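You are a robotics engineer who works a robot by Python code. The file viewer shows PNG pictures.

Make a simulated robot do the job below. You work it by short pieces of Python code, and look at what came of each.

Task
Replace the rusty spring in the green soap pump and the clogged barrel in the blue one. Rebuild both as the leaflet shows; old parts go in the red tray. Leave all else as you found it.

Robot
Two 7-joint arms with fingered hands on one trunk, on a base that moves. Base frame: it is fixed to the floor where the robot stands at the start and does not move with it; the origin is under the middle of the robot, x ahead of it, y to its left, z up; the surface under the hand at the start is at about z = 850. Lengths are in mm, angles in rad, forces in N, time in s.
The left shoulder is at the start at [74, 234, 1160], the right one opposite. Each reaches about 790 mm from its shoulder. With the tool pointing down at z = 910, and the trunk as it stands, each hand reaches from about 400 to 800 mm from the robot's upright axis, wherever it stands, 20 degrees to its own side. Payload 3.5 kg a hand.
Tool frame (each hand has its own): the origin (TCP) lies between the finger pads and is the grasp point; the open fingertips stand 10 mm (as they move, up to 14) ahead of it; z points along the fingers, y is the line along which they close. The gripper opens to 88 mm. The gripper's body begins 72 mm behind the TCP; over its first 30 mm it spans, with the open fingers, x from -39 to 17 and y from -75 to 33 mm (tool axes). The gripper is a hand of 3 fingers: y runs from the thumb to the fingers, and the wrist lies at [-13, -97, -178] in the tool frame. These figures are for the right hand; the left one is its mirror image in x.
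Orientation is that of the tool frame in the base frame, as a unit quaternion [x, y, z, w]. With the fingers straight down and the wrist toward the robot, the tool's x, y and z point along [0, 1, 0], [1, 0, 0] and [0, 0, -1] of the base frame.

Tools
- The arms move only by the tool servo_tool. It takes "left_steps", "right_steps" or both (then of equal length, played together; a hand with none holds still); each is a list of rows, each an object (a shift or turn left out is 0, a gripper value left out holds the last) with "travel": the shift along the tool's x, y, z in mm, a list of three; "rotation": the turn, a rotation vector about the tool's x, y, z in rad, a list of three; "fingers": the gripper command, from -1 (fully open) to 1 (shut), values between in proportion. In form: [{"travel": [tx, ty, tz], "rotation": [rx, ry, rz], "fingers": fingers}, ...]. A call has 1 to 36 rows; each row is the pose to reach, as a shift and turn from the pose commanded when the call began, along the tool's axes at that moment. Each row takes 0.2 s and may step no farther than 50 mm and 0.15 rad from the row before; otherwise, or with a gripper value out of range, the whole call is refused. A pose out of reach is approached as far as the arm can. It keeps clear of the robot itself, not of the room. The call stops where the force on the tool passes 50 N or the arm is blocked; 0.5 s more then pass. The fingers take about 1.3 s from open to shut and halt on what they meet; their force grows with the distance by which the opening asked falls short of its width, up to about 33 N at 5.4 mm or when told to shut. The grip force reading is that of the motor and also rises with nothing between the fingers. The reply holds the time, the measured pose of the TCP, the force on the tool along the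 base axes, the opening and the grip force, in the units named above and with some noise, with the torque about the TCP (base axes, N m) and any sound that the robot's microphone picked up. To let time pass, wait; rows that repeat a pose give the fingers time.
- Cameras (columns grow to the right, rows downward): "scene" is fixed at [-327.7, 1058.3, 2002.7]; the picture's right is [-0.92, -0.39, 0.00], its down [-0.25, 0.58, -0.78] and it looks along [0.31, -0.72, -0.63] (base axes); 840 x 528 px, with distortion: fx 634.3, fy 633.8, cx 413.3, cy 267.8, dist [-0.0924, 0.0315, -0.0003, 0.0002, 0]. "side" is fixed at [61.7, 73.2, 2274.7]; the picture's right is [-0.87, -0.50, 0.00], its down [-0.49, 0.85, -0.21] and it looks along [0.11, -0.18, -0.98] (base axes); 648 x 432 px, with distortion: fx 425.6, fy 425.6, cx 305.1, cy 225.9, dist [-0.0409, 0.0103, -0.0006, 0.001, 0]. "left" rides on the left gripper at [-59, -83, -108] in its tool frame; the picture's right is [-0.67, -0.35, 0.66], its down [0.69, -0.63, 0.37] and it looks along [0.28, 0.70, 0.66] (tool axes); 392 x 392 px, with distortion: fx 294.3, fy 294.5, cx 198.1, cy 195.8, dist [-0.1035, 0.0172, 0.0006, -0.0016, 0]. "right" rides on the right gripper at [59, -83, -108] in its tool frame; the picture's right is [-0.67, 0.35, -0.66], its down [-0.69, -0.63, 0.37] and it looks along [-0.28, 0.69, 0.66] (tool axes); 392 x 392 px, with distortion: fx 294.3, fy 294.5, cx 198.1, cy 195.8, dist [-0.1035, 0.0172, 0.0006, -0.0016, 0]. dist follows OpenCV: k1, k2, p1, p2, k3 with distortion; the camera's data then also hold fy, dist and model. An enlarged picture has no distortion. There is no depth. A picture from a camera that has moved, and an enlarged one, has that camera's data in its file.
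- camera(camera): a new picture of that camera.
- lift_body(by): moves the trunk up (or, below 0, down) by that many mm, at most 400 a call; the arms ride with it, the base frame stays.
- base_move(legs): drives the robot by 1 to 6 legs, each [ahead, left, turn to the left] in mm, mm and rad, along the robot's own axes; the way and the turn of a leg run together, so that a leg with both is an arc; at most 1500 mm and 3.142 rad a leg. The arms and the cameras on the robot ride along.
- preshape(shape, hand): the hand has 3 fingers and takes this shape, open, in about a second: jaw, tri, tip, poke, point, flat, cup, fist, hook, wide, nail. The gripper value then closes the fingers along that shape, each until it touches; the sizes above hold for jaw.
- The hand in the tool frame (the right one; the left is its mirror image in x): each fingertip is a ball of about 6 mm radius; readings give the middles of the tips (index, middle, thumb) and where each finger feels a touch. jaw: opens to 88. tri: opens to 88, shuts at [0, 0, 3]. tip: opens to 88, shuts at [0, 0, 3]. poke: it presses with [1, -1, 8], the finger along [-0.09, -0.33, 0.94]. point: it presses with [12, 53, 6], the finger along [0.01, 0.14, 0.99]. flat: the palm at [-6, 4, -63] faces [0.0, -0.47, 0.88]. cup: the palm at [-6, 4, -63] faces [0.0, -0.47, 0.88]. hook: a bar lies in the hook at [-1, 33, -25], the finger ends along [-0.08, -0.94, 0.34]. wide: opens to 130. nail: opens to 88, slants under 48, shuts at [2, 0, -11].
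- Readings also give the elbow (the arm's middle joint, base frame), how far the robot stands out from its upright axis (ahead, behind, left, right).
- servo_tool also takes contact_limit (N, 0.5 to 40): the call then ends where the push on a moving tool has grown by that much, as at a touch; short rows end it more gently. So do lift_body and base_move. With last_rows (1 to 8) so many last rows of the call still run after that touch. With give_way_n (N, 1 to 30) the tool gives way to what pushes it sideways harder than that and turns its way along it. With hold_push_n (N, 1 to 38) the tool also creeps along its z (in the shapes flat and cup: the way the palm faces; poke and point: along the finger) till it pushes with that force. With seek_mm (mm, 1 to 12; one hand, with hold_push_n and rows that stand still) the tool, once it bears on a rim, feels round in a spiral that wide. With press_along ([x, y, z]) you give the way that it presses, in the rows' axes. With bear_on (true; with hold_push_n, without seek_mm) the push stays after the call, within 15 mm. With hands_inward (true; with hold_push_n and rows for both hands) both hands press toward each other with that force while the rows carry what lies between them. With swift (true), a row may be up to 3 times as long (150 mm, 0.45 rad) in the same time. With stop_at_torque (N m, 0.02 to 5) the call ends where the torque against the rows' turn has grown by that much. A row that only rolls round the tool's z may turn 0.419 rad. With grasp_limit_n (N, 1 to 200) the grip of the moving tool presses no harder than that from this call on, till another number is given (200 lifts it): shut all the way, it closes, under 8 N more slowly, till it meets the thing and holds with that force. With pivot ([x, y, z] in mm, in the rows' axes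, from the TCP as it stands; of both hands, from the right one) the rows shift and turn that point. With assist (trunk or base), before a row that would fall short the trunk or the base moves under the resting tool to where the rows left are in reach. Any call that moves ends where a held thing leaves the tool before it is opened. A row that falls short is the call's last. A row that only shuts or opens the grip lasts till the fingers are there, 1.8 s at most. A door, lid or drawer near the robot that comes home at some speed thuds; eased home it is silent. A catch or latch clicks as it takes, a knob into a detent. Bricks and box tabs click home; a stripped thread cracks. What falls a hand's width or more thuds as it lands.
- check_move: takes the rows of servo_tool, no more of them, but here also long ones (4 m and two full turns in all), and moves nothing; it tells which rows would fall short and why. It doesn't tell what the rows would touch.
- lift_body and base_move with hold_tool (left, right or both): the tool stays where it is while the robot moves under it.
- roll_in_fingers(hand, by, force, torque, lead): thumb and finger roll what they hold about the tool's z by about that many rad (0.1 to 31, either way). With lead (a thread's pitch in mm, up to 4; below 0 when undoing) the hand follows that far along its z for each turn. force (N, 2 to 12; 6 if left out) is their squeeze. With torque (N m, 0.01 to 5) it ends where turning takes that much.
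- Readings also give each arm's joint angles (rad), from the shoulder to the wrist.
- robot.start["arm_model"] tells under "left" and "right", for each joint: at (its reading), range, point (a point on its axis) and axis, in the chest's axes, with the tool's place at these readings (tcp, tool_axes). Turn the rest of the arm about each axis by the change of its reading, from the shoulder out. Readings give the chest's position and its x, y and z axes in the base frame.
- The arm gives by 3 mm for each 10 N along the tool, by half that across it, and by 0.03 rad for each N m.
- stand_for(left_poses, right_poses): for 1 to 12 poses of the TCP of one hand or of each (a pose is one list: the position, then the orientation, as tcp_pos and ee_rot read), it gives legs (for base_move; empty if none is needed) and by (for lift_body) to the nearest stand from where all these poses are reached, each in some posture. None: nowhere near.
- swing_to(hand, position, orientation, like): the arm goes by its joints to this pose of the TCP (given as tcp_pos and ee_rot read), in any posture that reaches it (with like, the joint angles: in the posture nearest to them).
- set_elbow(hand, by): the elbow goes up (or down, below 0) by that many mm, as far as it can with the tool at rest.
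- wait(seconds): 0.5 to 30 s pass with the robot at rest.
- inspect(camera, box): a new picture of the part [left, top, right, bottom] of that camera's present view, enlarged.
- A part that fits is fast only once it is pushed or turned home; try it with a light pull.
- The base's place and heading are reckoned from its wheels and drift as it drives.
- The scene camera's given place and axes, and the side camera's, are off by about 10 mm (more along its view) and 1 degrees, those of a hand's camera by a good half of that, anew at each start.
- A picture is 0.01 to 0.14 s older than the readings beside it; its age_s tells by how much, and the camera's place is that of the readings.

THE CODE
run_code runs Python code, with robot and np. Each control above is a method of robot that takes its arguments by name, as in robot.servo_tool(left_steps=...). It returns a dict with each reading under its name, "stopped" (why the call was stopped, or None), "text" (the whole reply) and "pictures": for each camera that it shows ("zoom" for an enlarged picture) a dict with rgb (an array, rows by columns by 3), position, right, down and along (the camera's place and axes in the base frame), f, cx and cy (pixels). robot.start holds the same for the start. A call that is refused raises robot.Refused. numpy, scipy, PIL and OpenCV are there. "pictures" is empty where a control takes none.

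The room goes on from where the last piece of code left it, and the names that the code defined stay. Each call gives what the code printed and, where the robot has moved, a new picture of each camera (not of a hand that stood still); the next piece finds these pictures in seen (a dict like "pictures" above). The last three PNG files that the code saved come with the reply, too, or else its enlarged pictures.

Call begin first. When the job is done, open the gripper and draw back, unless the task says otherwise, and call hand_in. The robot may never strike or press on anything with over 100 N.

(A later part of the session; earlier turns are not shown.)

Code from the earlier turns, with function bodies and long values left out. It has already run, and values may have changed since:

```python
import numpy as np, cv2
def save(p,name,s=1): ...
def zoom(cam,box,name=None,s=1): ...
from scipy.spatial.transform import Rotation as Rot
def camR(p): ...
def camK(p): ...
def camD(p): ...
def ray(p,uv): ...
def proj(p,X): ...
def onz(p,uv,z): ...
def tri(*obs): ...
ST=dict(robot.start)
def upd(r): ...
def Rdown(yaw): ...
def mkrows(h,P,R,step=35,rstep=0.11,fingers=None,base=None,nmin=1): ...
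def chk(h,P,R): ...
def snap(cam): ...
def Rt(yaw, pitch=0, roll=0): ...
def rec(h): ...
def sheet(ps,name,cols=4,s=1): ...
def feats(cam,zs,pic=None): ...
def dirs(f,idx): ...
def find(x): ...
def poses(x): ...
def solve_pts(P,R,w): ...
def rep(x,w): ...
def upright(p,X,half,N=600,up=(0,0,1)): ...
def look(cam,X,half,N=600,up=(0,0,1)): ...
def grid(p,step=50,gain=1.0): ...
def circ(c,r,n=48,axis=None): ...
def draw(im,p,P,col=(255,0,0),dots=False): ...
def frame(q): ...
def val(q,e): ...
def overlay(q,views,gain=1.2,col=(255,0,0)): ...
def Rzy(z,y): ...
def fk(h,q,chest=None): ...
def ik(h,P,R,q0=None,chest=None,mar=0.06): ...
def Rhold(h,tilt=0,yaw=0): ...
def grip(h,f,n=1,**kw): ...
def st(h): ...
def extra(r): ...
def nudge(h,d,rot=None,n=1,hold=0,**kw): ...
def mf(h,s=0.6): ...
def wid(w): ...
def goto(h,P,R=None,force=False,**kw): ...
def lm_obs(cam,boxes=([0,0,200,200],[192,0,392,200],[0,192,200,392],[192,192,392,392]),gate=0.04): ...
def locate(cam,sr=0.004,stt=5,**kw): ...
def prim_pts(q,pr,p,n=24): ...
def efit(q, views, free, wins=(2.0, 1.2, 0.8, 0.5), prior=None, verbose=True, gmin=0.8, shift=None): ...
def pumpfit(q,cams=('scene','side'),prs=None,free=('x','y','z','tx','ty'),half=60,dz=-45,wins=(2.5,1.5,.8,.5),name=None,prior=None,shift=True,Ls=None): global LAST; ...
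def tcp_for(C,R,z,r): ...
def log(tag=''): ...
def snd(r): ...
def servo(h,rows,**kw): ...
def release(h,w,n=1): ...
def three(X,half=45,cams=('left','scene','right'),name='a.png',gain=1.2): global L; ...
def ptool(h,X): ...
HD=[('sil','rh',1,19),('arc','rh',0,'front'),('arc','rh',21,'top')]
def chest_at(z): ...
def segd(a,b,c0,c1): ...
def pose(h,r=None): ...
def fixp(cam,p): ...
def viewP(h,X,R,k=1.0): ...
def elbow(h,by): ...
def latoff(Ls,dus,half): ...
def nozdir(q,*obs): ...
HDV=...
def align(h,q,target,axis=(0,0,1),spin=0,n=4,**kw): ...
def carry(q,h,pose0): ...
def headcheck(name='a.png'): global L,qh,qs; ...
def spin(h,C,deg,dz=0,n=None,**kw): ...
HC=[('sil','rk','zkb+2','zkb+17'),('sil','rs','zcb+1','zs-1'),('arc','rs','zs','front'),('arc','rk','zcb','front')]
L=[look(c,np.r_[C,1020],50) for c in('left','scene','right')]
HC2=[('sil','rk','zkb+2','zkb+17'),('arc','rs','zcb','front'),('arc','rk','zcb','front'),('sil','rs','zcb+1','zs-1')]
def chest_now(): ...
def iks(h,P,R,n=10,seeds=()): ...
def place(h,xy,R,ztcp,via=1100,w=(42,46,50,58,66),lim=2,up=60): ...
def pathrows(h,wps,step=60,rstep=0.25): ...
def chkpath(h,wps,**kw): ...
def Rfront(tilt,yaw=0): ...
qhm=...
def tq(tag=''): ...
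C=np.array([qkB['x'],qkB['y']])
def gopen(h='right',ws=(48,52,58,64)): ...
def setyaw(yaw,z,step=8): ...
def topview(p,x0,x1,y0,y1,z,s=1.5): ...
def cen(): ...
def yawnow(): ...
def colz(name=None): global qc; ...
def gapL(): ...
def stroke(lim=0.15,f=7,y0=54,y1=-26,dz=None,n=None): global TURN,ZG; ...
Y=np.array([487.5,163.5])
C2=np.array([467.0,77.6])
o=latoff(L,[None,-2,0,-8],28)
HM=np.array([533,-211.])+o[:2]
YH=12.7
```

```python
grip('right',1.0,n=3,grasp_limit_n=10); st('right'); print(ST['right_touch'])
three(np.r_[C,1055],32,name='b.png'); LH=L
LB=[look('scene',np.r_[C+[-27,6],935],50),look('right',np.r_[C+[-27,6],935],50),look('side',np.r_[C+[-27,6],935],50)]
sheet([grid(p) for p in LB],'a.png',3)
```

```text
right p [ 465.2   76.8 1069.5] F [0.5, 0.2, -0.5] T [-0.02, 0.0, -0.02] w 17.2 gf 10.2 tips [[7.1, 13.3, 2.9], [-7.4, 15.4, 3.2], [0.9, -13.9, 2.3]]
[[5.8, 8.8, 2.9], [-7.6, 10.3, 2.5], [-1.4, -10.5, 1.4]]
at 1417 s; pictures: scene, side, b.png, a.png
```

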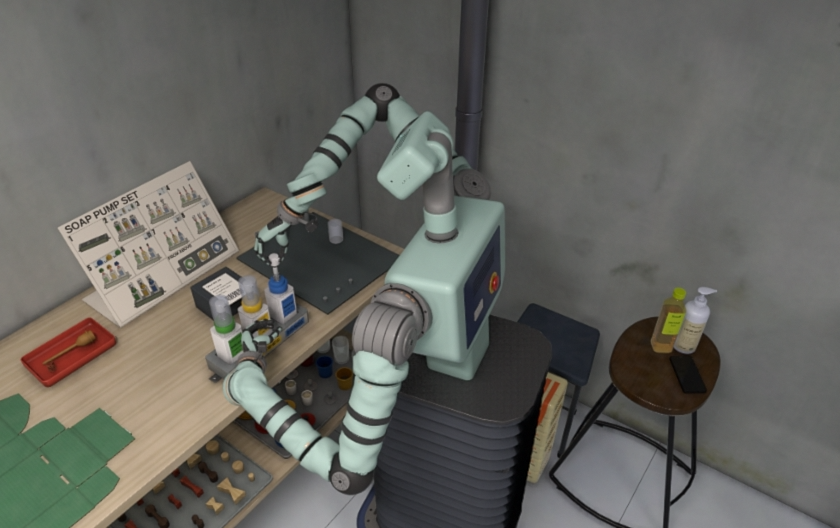

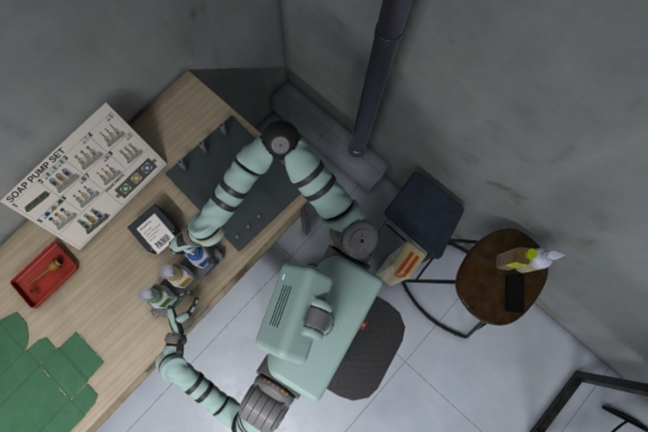

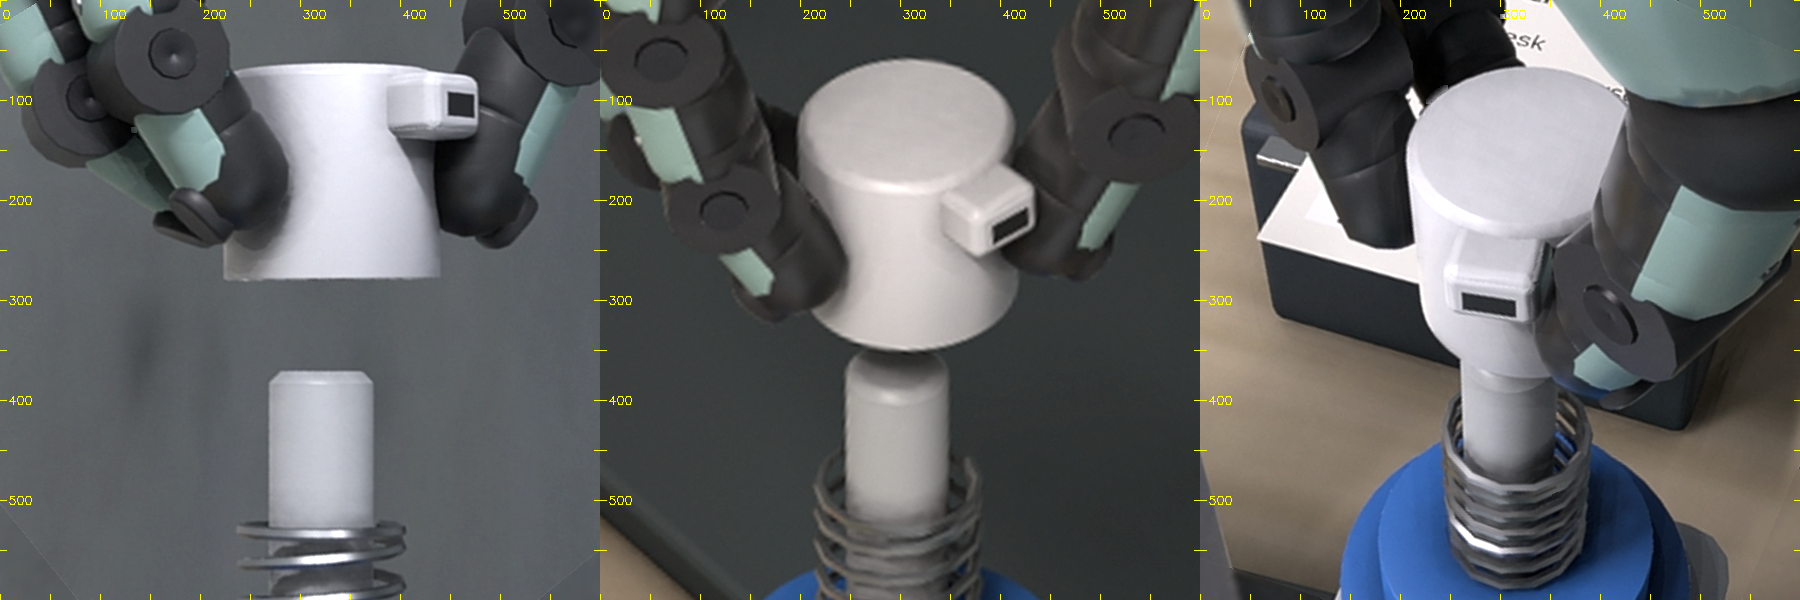

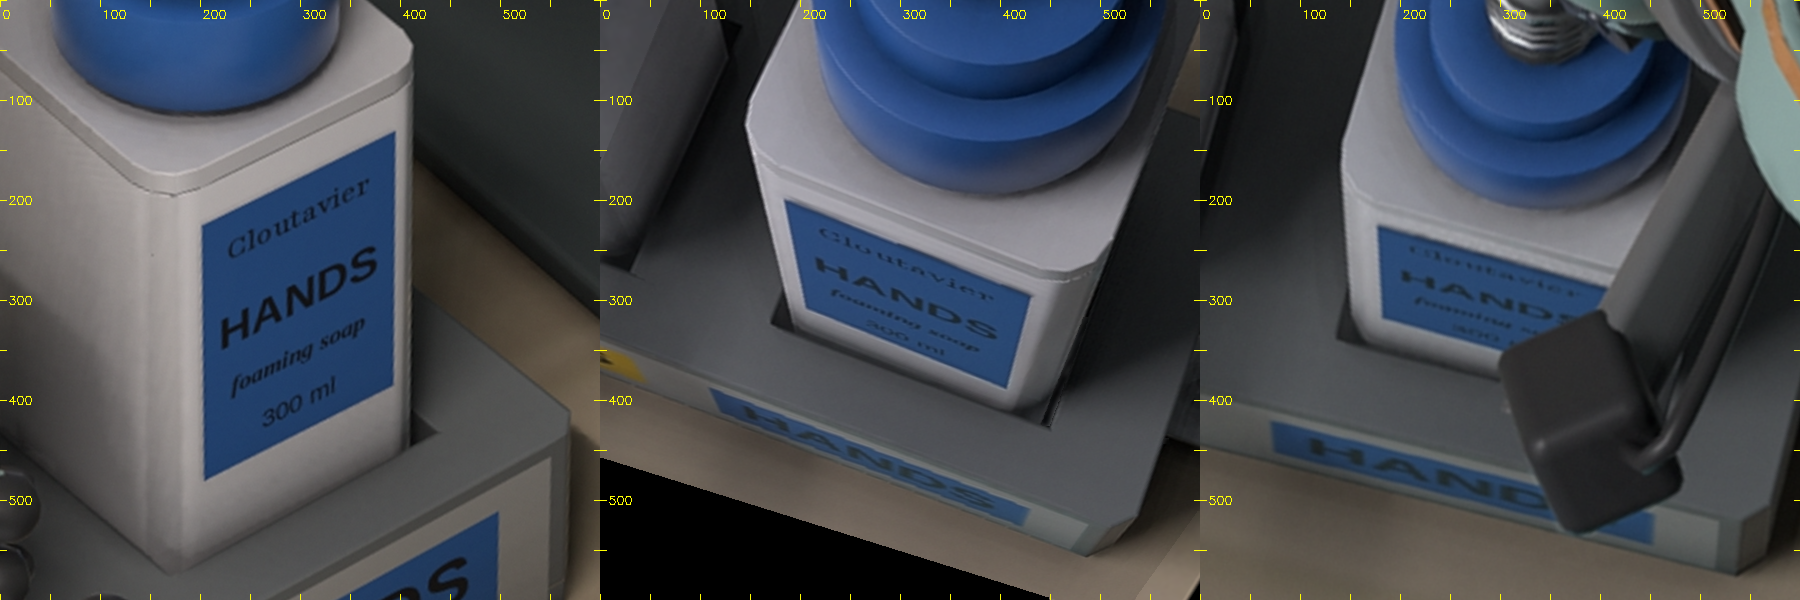

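```python
def az(p,a,b,z):
    d=onz(p,a,z)-onz(p,b,z); return (np.degrees(np.arctan2(d[1],d[0]))+90)%360
print(tri((LB[0],(202,226)),(LB[1],(184,199))),tri((LB[0],(395,131)),(LB[1],(432,296))))
print('label',az(LB[0],(202,226),(395,131),960),az(LB[1],(184,199),(432,296),960),az(LB[1],(207,310),(407,389),906),az(LB[0],(204,481),(393,384),906),'caddy',az(LB[1],(171,324),(451,428),890))
Xh,e=tri((LH[0],(332,277)),(LH[1],(309,288))); print(Xh,e)
qh2=dict(qhm,x=466,y=77,z=1057)
qh2=pumpfit(qh2,prs=HDV,Ls=LH,free=('x','y','z','tx','ty'),wins=(1.5,1,.6),name='a.png',shift=False); print(qh2)
nozdir(qh2,(LH[0],(461,104)),(LH[1],(411,222)),(LH[2],(289,304)))
```

```text
(array([445.98, 102.91, 960.46]), array([0.12, 0.12])) (array([436.16,  63.71, 960.15]), array([0.23, 0.23]))
label 165.67530181550558 165.68147603768807 165.9076418853214 166.00366596212217 caddy 167.21646302680216
[ 464.55   78.59 1057.62] [1.08 1.08]
{'x': 466.76, 'y': 77.38, 'z': 1057.24, 'tx': -3.86, 'ty': 37.3} med 0.086 inl 0.53 shifts 
{'x': np.float64(466.75796129502015), 'y': np.float64(77.37894849975847), 'z': np.float64(1057.2359102120565), 'tx': np.float64(-3.863633690028816), 'ty': np.float64(37.29774014010856), 'rh': 11.53}
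nozzle [ 449.79   79.05 1074.74] [1.44 1.6  0.81] r 16.931421547813947 angle 176.57660436558913
at 1417 s; pictures: a.png
```

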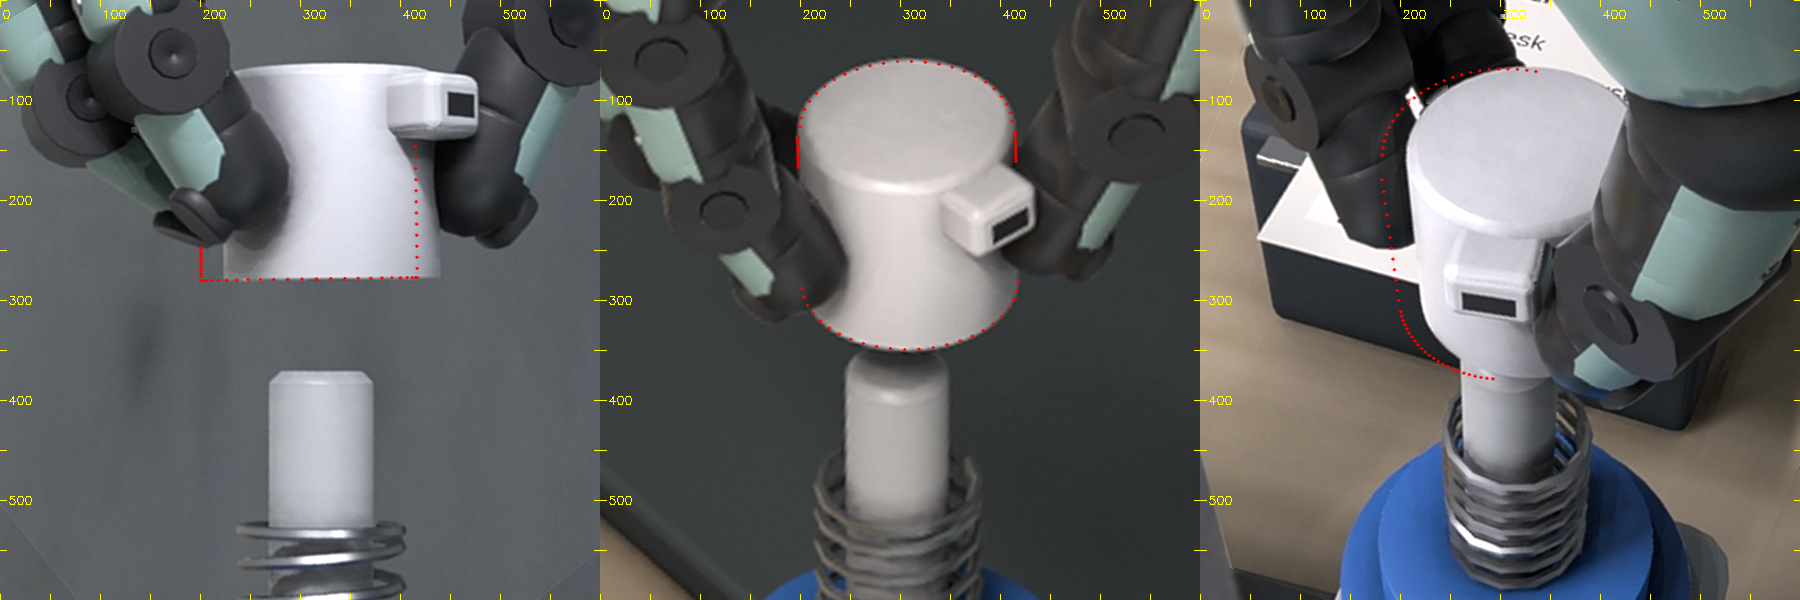

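```python
o=latoff(LH,[-10.5,-12,-15],32)
p,R=pose('right')
goto('right',p+o+[0,0,-7.5],Rot.from_euler('z',-3.7,degrees=True)*R,fix=1,contact_limit=2); st('right')
three(np.r_[C,1050],28,name='b.png')
```

```text
offset [0.38 1.61] res [ 0.03 -0.03  0.01]
right p [ 466.1   77.6 1061.7] F [-0.6, 0.7, -0.3] T [-0.01, 0.0, 0.01] w 17.4 gf 9.9 tips [[7.1, 13.3, 2.9], [-7.4, 15.4, 3.2], [0.9, -13.9, 2.3]]
at 1419 s; pictures: scene, right, side, b.png
```

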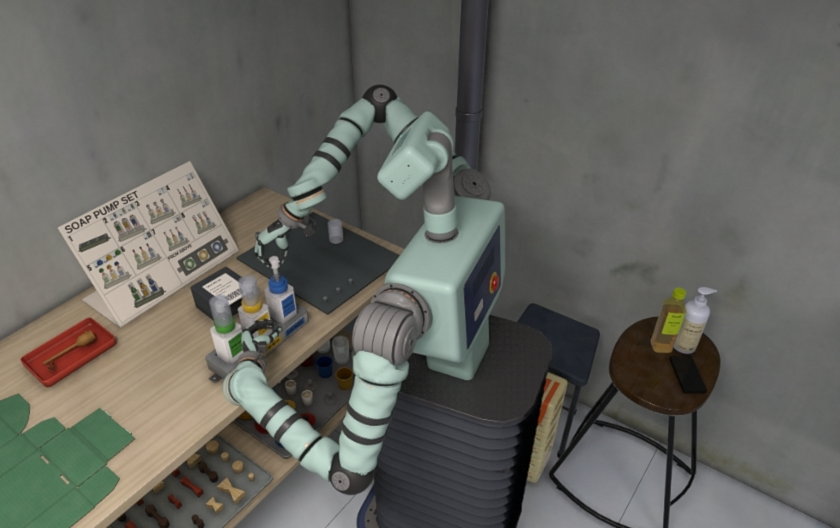

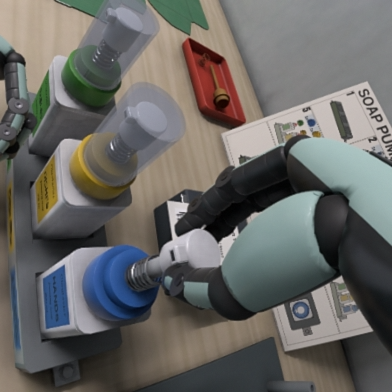

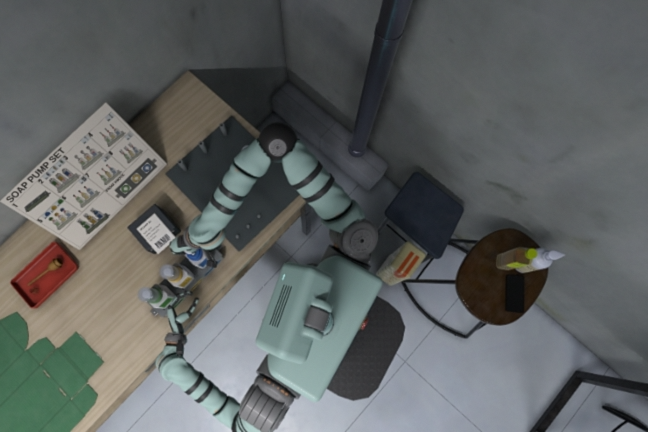

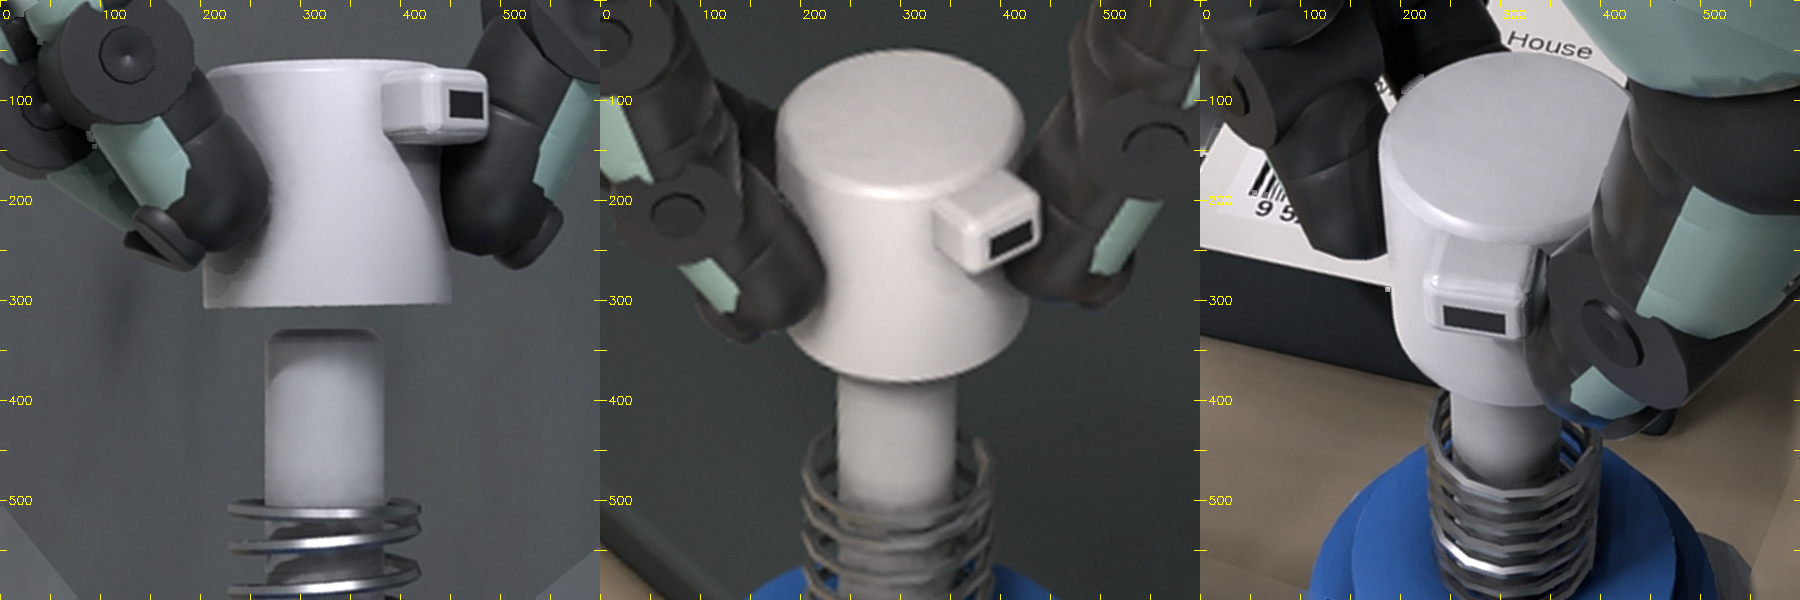

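```python
o=latoff(L,[-2,-9,-7],28)
r=nudge('right',o*0.8+[0,0,-16],n=24,contact_limit=3); log(); st('right'); print(r.get('heard'))
three(np.r_[C,1040],28,name='b.png')
```

```text
offset [0.12 0.72] res [-0.26  0.29 -0.07]
   > stopped in row 14 (right hand): the force on the tool changed by as much as was asked; the commanded pose now lies on the row's line, as far along as the tool got
 R [ 466.8   79.5 1055.6] [-0.45 -0.24  1.84] 17.5 | L [406.1 193.3 968.1] [ 0.2  -0.1   0.09] 13.3
right p [ 466.8   79.5 1055.6] F [-0.5, -0.2, 2.5] T [0.02, -0.02, -0.01] w 17.5 gf 10.5 tips [[8.4, 12.9, 3.0], [-7.4, 15.4, 3.2], [0.9, -13.9, 2.3]]
None
at 1423 s; pictures: scene, right, side, b.png
```

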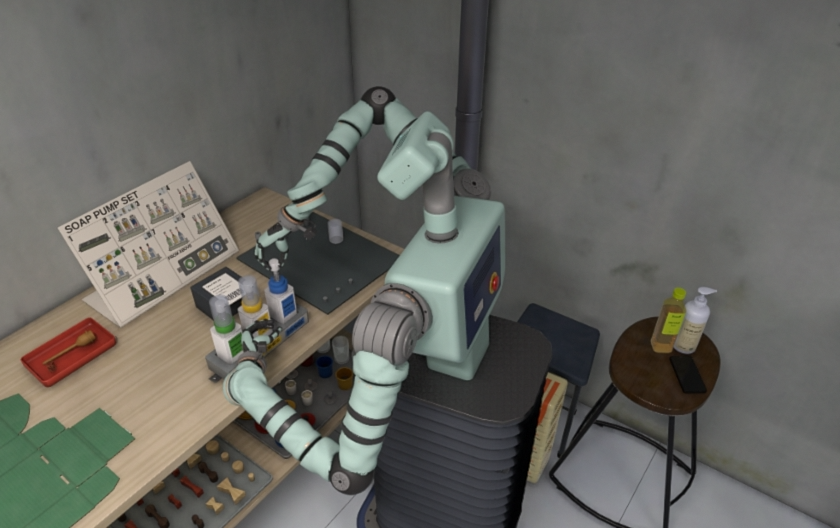

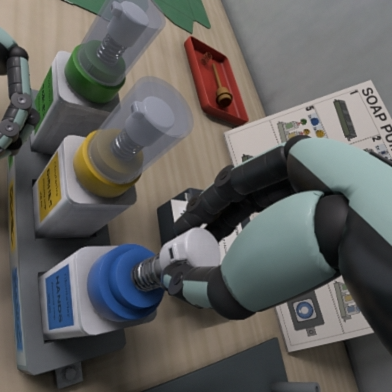

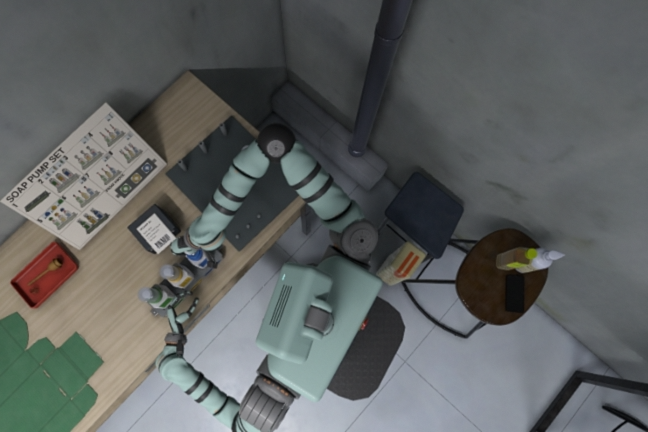

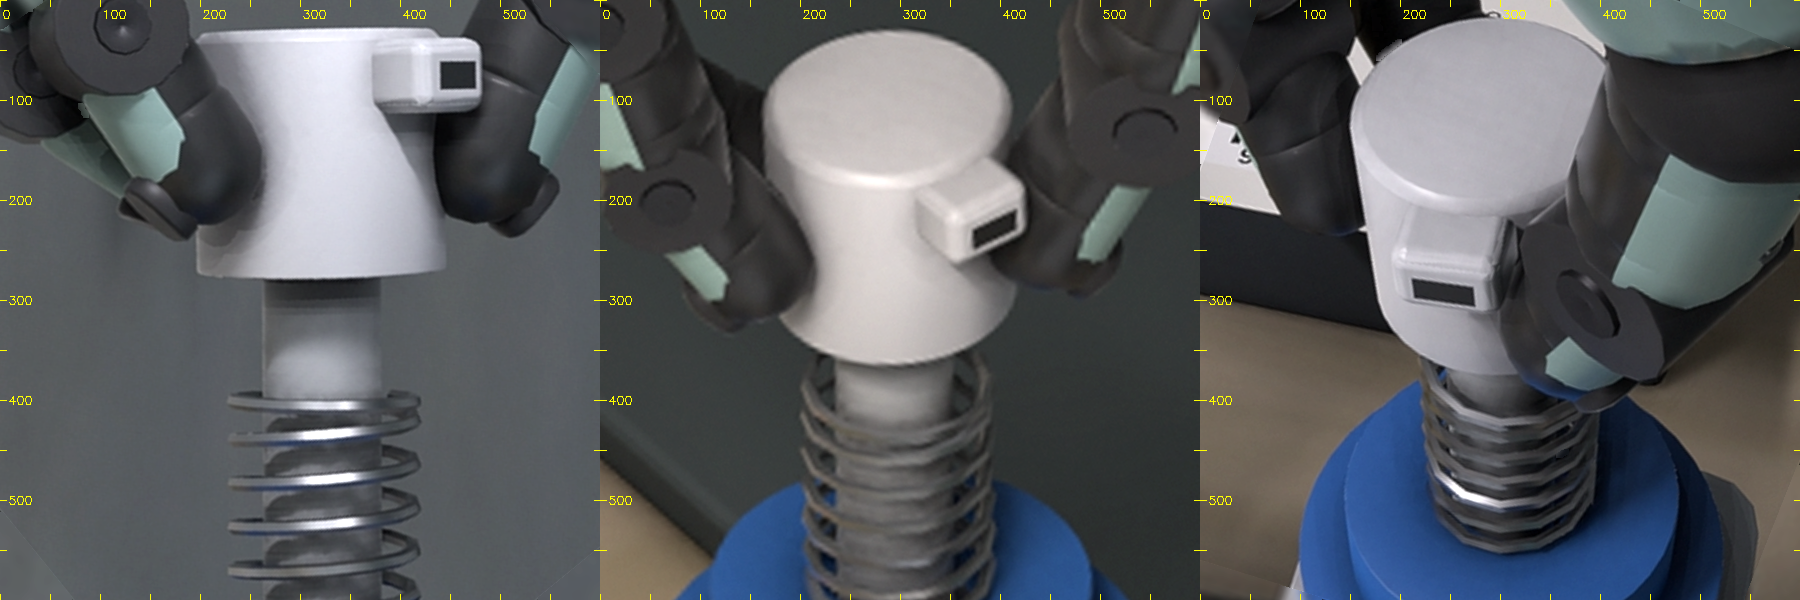

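```python
def hbot():
    p=look('left',np.r_[C,1038],28); return p
HP=[]
for i in range(12):
    r=nudge('right',[0,-0.4 if i<2 else 0,-1.5],n=2,contact_limit=8)
    hd=r.get('heard')
    w=upd(robot.wait(seconds=0.5)); hd=hd or w.get('heard')
    F=w['right_mean force']
    print(i,pose('right')[0],F,w['right_grip_width'],hd,r['stopped'])
    if i%3==2: HP.append(hbot())
    if hd or F[2]>14 or pose('right')[0][2]<1043.5: break
three(np.r_[C,1038],28,name='b.png')
```

```text
0 [ 467.8   78.8 1054.5] [-0.24, -0.13, 3.44] 16.5 None None
1 [ 467.7   78.  1053. ] [-0.21, 0.24, 2.59] 16.5 None None
2 [ 466.4   78.5 1050.3] [-0.03, 0.24, 3.0] 16.5 None None
3 [ 466.5   77.5 1050.2] [0.26, 0.08, 4.59] 15.8 None None
4 [ 468.    78.8 1049.1] [0.2, 0.74, 5.93] 15.8 None None
5 [ 465.2   78.9 1048.3] [0.08, 0.39, 7.9] 16.1 None None
6 [ 467.4   78.9 1047.2] [-0.25, -0.02, 10.07] 16.2 None None
   > heard: snap
7 [ 466.1   78.9 1044.5] [0.14, 0.17, 8.22] 16.5 snap None
at 1433 s; pictures: scene, right, side, b.png
```

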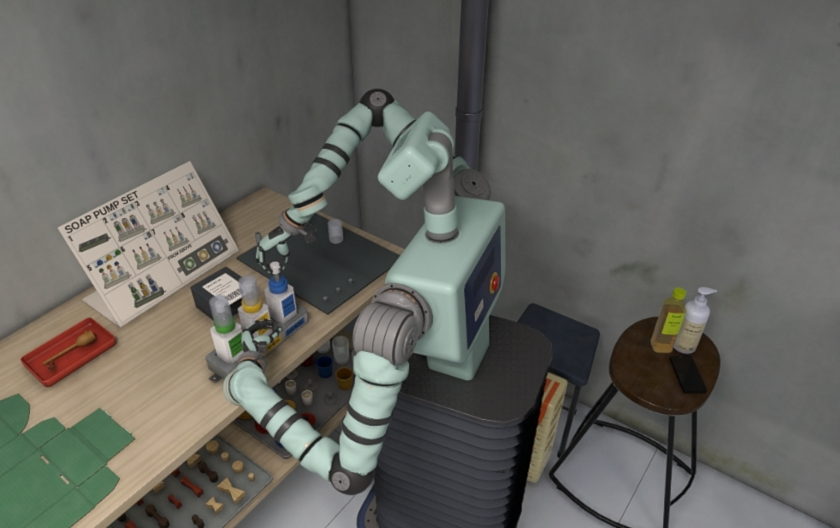

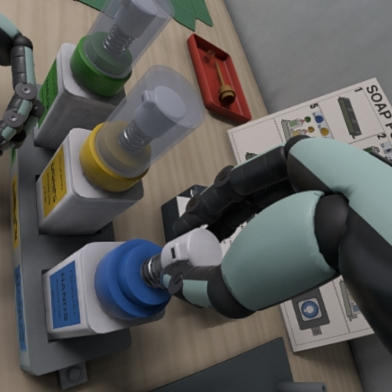

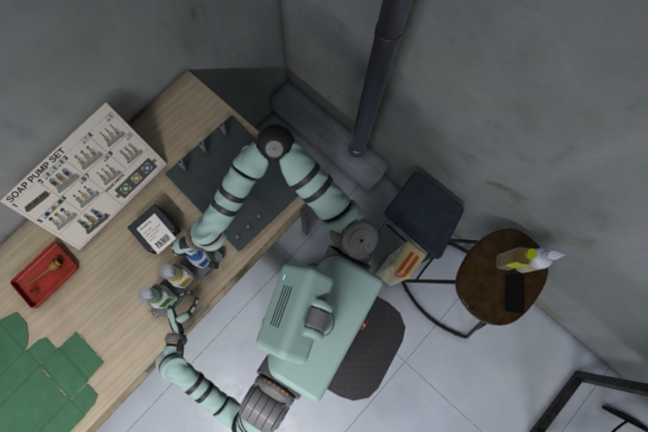

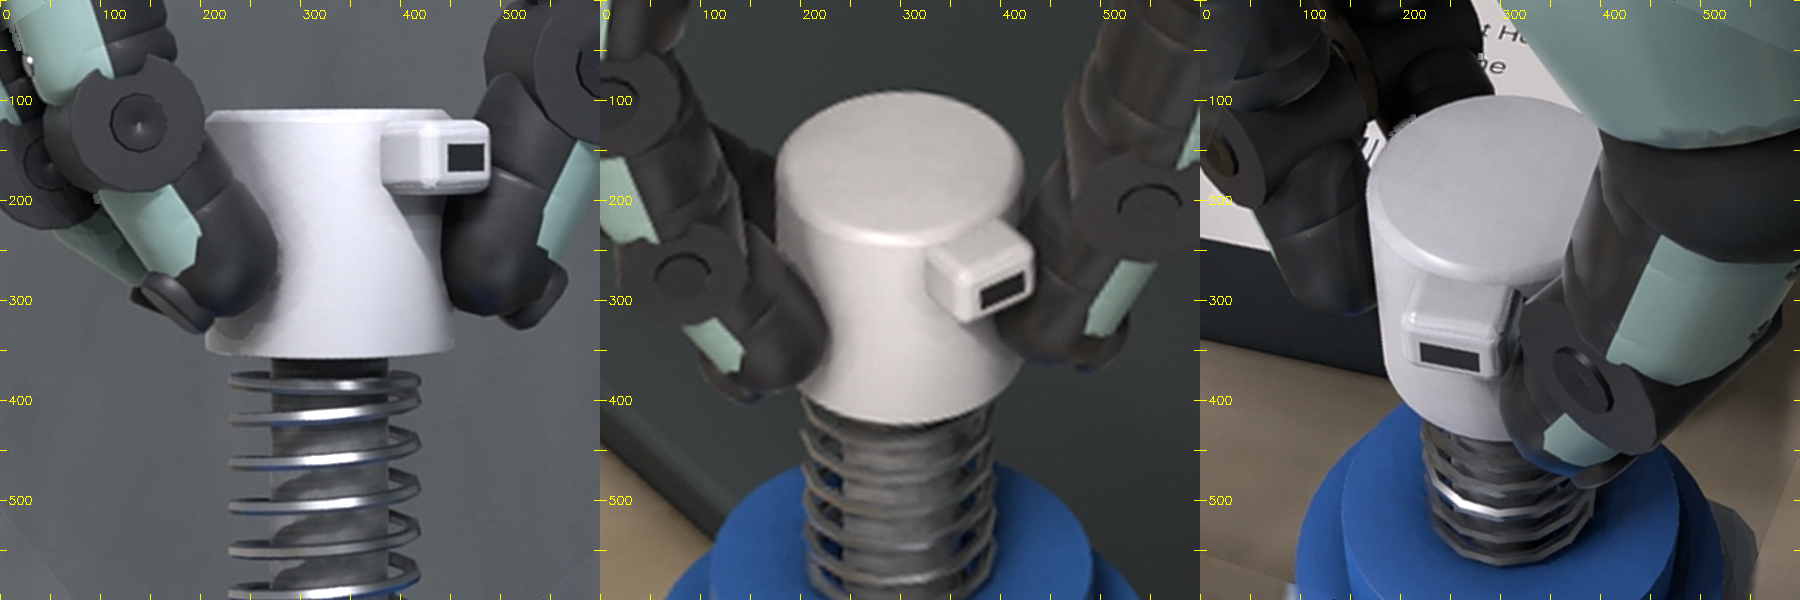

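```python
nudge('right',[0,0,2.5],n=3); tq('relaxed')
spin('right',cen(),2.2,n=2); tq()
servo('right',[{'fingers':wid(x)} for x in (21,25,30,36,44,52)],grasp_limit_n=6)
nudge('right',[0,0,55],n=6,contact_limit=2)
three(np.r_[C,1030],40,name='b.png')
G2=np.array([506.3,249.8])
sheet([grid(look(c,np.r_[X,1025],45)) for c in ('scene','left') for X in (G2,Y,C)],'a.png',3)
```

```text
relaxed yaw 33.5 T [-0.03  0.01  0.  ] TL [0.01 0.   0.  ] F [ 0.09 -0.12  3.16] p [ 465.5   77.8 1045.3] [[8.3, 12.8, 3.1], [-8.1, 14.7, 3.0], [1.1, -13.1, 1.9]]
 yaw 35.1 T [ 0.   -0.01  0.01] TL [ 0.01 -0.01  0.01] F [0.44 0.15 1.3 ] p [ 466.1   77.3 1045.5] [[6.9, 12.7, 2.9], [-6.4, 16.0, 3.3], [-0.4, -14.6, 1.0]]
at 1442 s; pictures: scene, right, side, b.png, a.png
```

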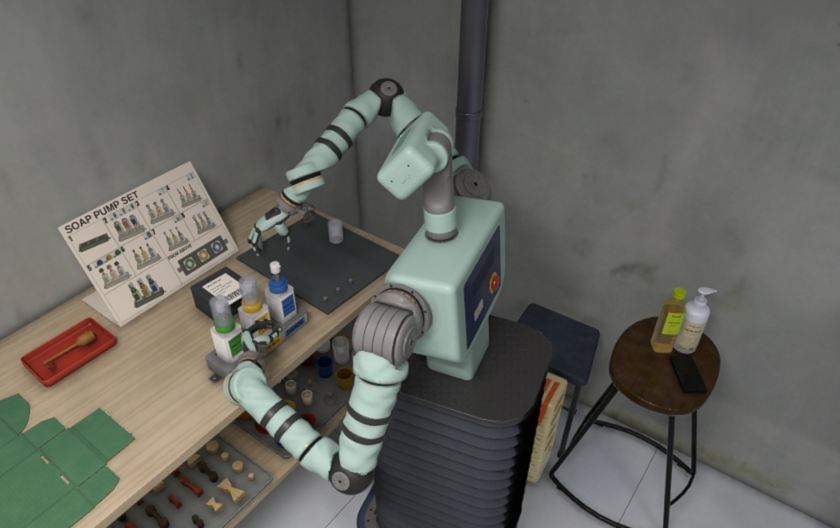

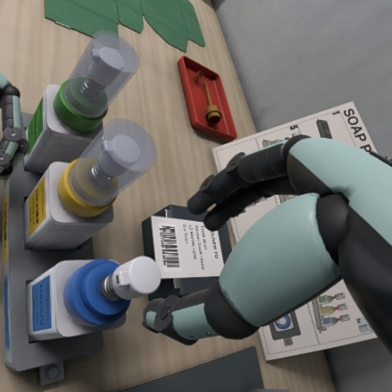

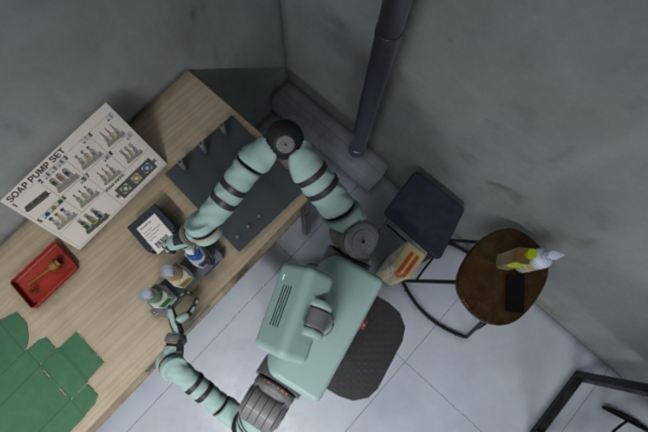

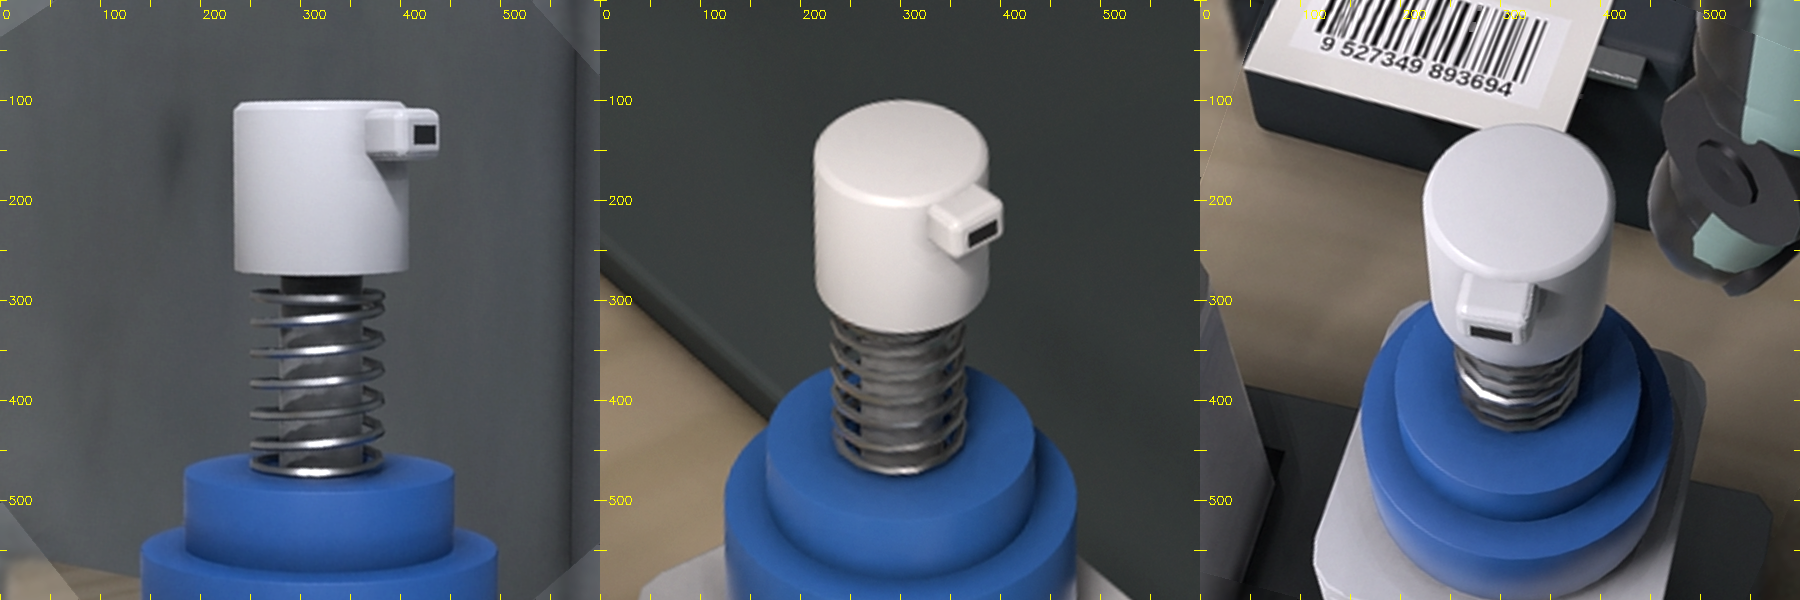

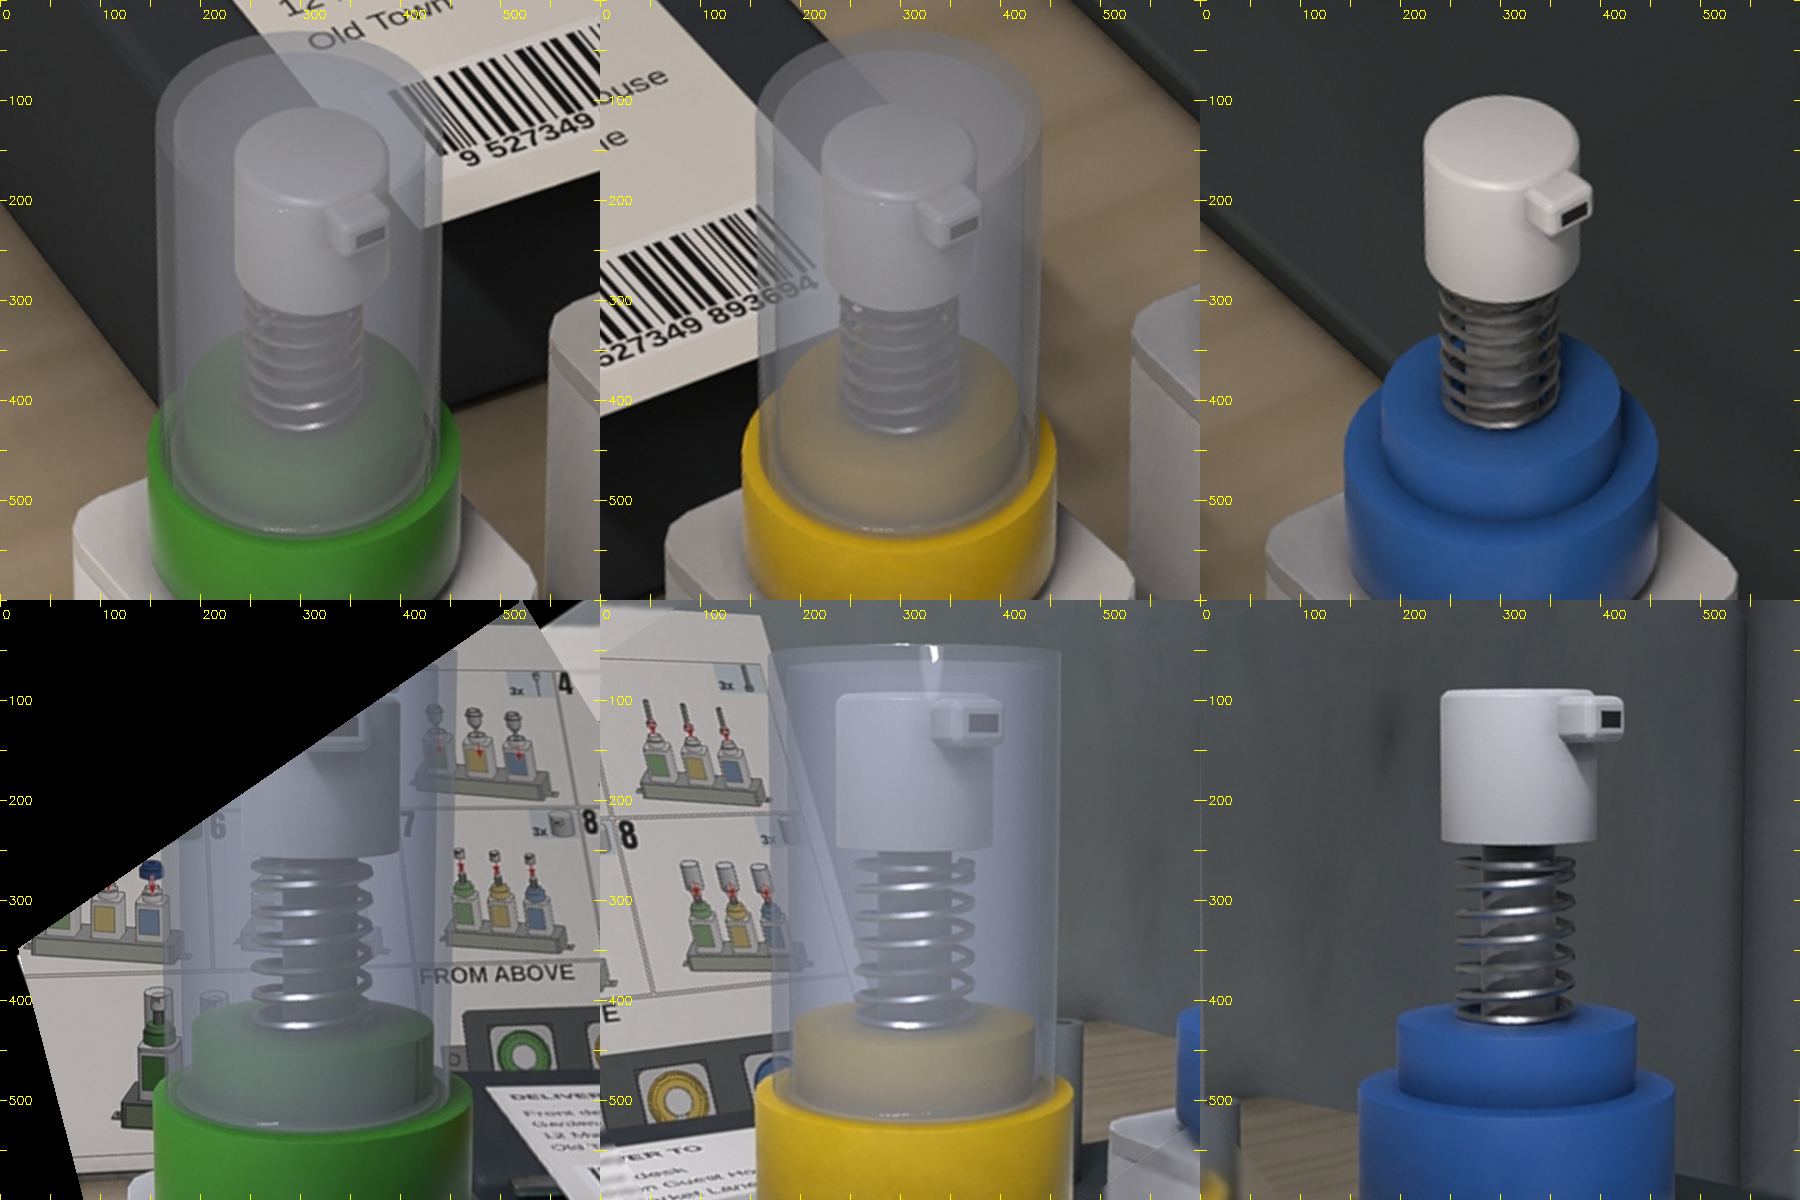

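```python
o=latoff(L,[21*0.3,1,18*0.5],40); CH=C+o[:2]; print(CH)
grip('right',wid(2),grasp_limit_n=4)
goto('right',np.r_[CH,1072]-Rt(35).apply([0,1.0,0]),Rt(35),fix=1,contact_limit=2); st('right')
three(np.r_[C,1055],32,name='b.png')
```

```text
offset [ 0.1  -1.09] res [-0.42  0.48 -0.11]
[467.51  77.2 ]
right p [ 465.1   75.7 1071.6] F [-0.3, 0.1, 0.2] T [-0.01, 0.01, 0.02] w 4.8 gf 3.8 tips [[6.9, 6.8, 1.9], [-6.6, 5.3, 1.9], [0.6, -4.0, 1.3]]
at 1446 s; pictures: scene, right, side, b.png
```

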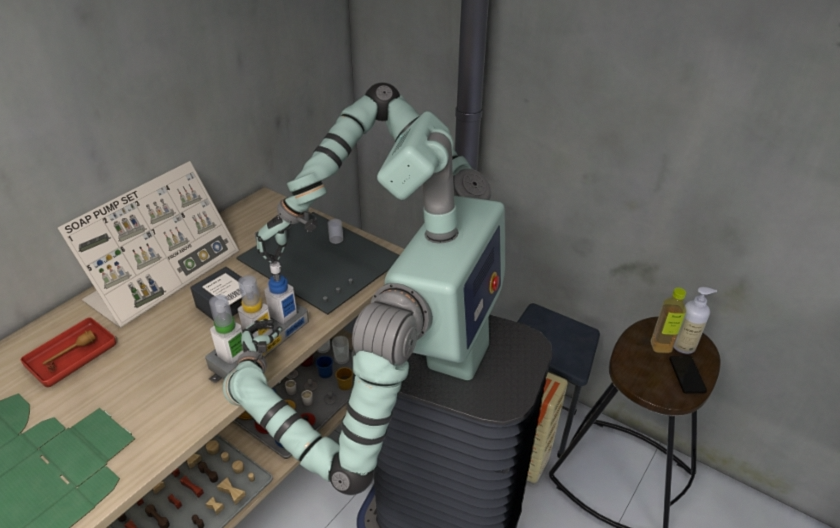

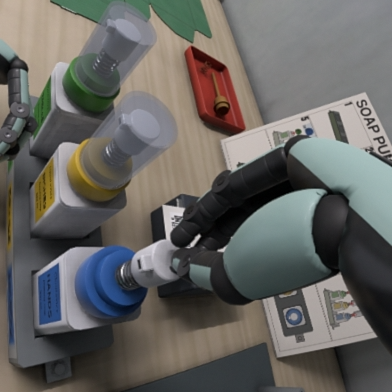

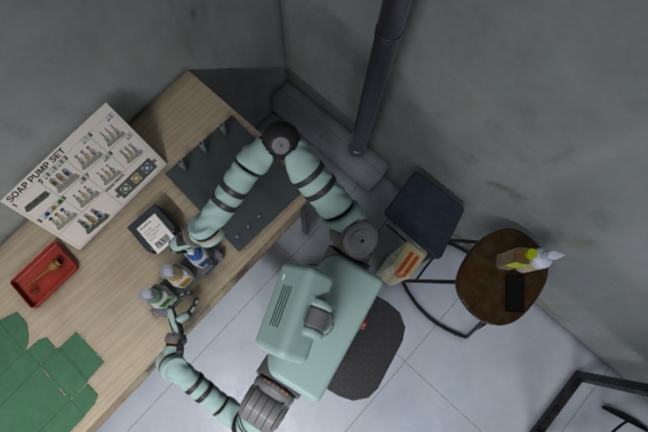

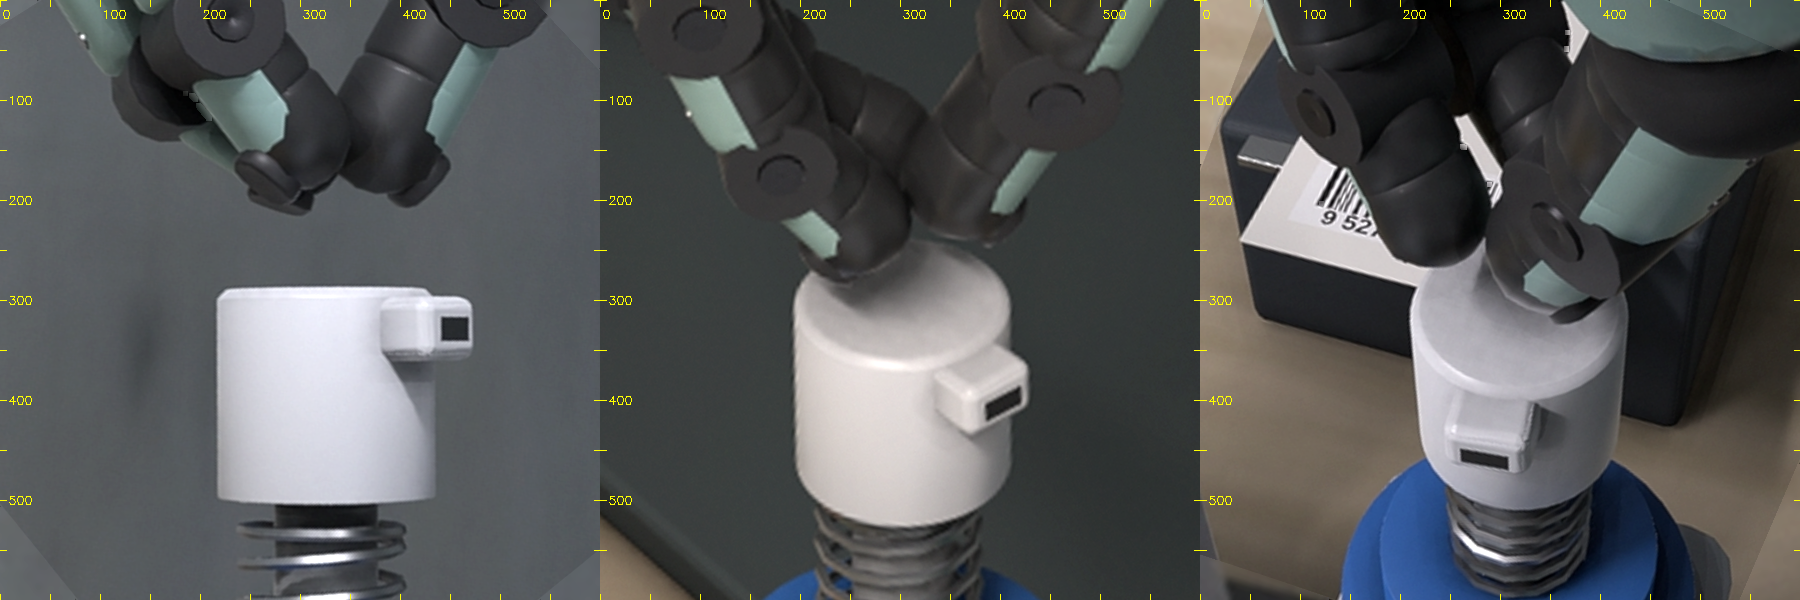

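```python
nudge('right',[1.5,0.8,-4],n=3,contact_limit=2)
r=nudge('right',[0,0,-7],n=10,contact_limit=2); st('right')
for i in range(8):
    r=nudge('right',[0,0,-1.2],n=2,contact_limit=7)
    w=upd(robot.wait(seconds=0.5)); F=w['right_mean force']
    print(i,pose('right')[0],F,r.get('heard'),w.get('heard'),r['stopped'])
    if F[2]>12 or np.hypot(F[0],F[1])>3: break
three(np.r_[C,1035],40,name='a.png')
nudge('right',[0,0,30],n=8)
three(np.r_[C,1030],40,name='b.png')
```

```text
> stopped in row 10 (right hand): the force on the tool changed by as much as was asked; the commanded pose now lies on the row's line, as far along as the tool got
right p [ 466.6   76.7 1063.9] F [0.4, -0.4, 2.1] T [-0.03, 0.02, 0.0] w 4.8 gf 2.9 tips [[6.9, 6.8, 1.9], [-6.6, 5.3, 1.9], [0.6, -4.0, 1.3]]
0 [ 467.7   77.4 1063.7] [-0.32, -0.15, 3.32] None None None
1 [ 466.4   77.1 1063.1] [-0.38, -0.27, 5.76] None None None
2 [ 466.7   77.3 1062.7] [-0.18, -0.34, 8.19] None None None
3 [ 468.8   78.4 1062.8] [0.02, -0.31, 9.51] None None None
4 [ 468.8   78.4 1062.8] [-0.14, -0.11, 9.3] None None None
5 [ 468.8   78.8 1062.4] [-0.19, -0.8, 14.79] None None None
   > stopped in row 4 (right hand): the held thing left the tool; the commanded pose is now the measured one
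at 1458 s; pictures: scene, right, side, a.png, b.png
```

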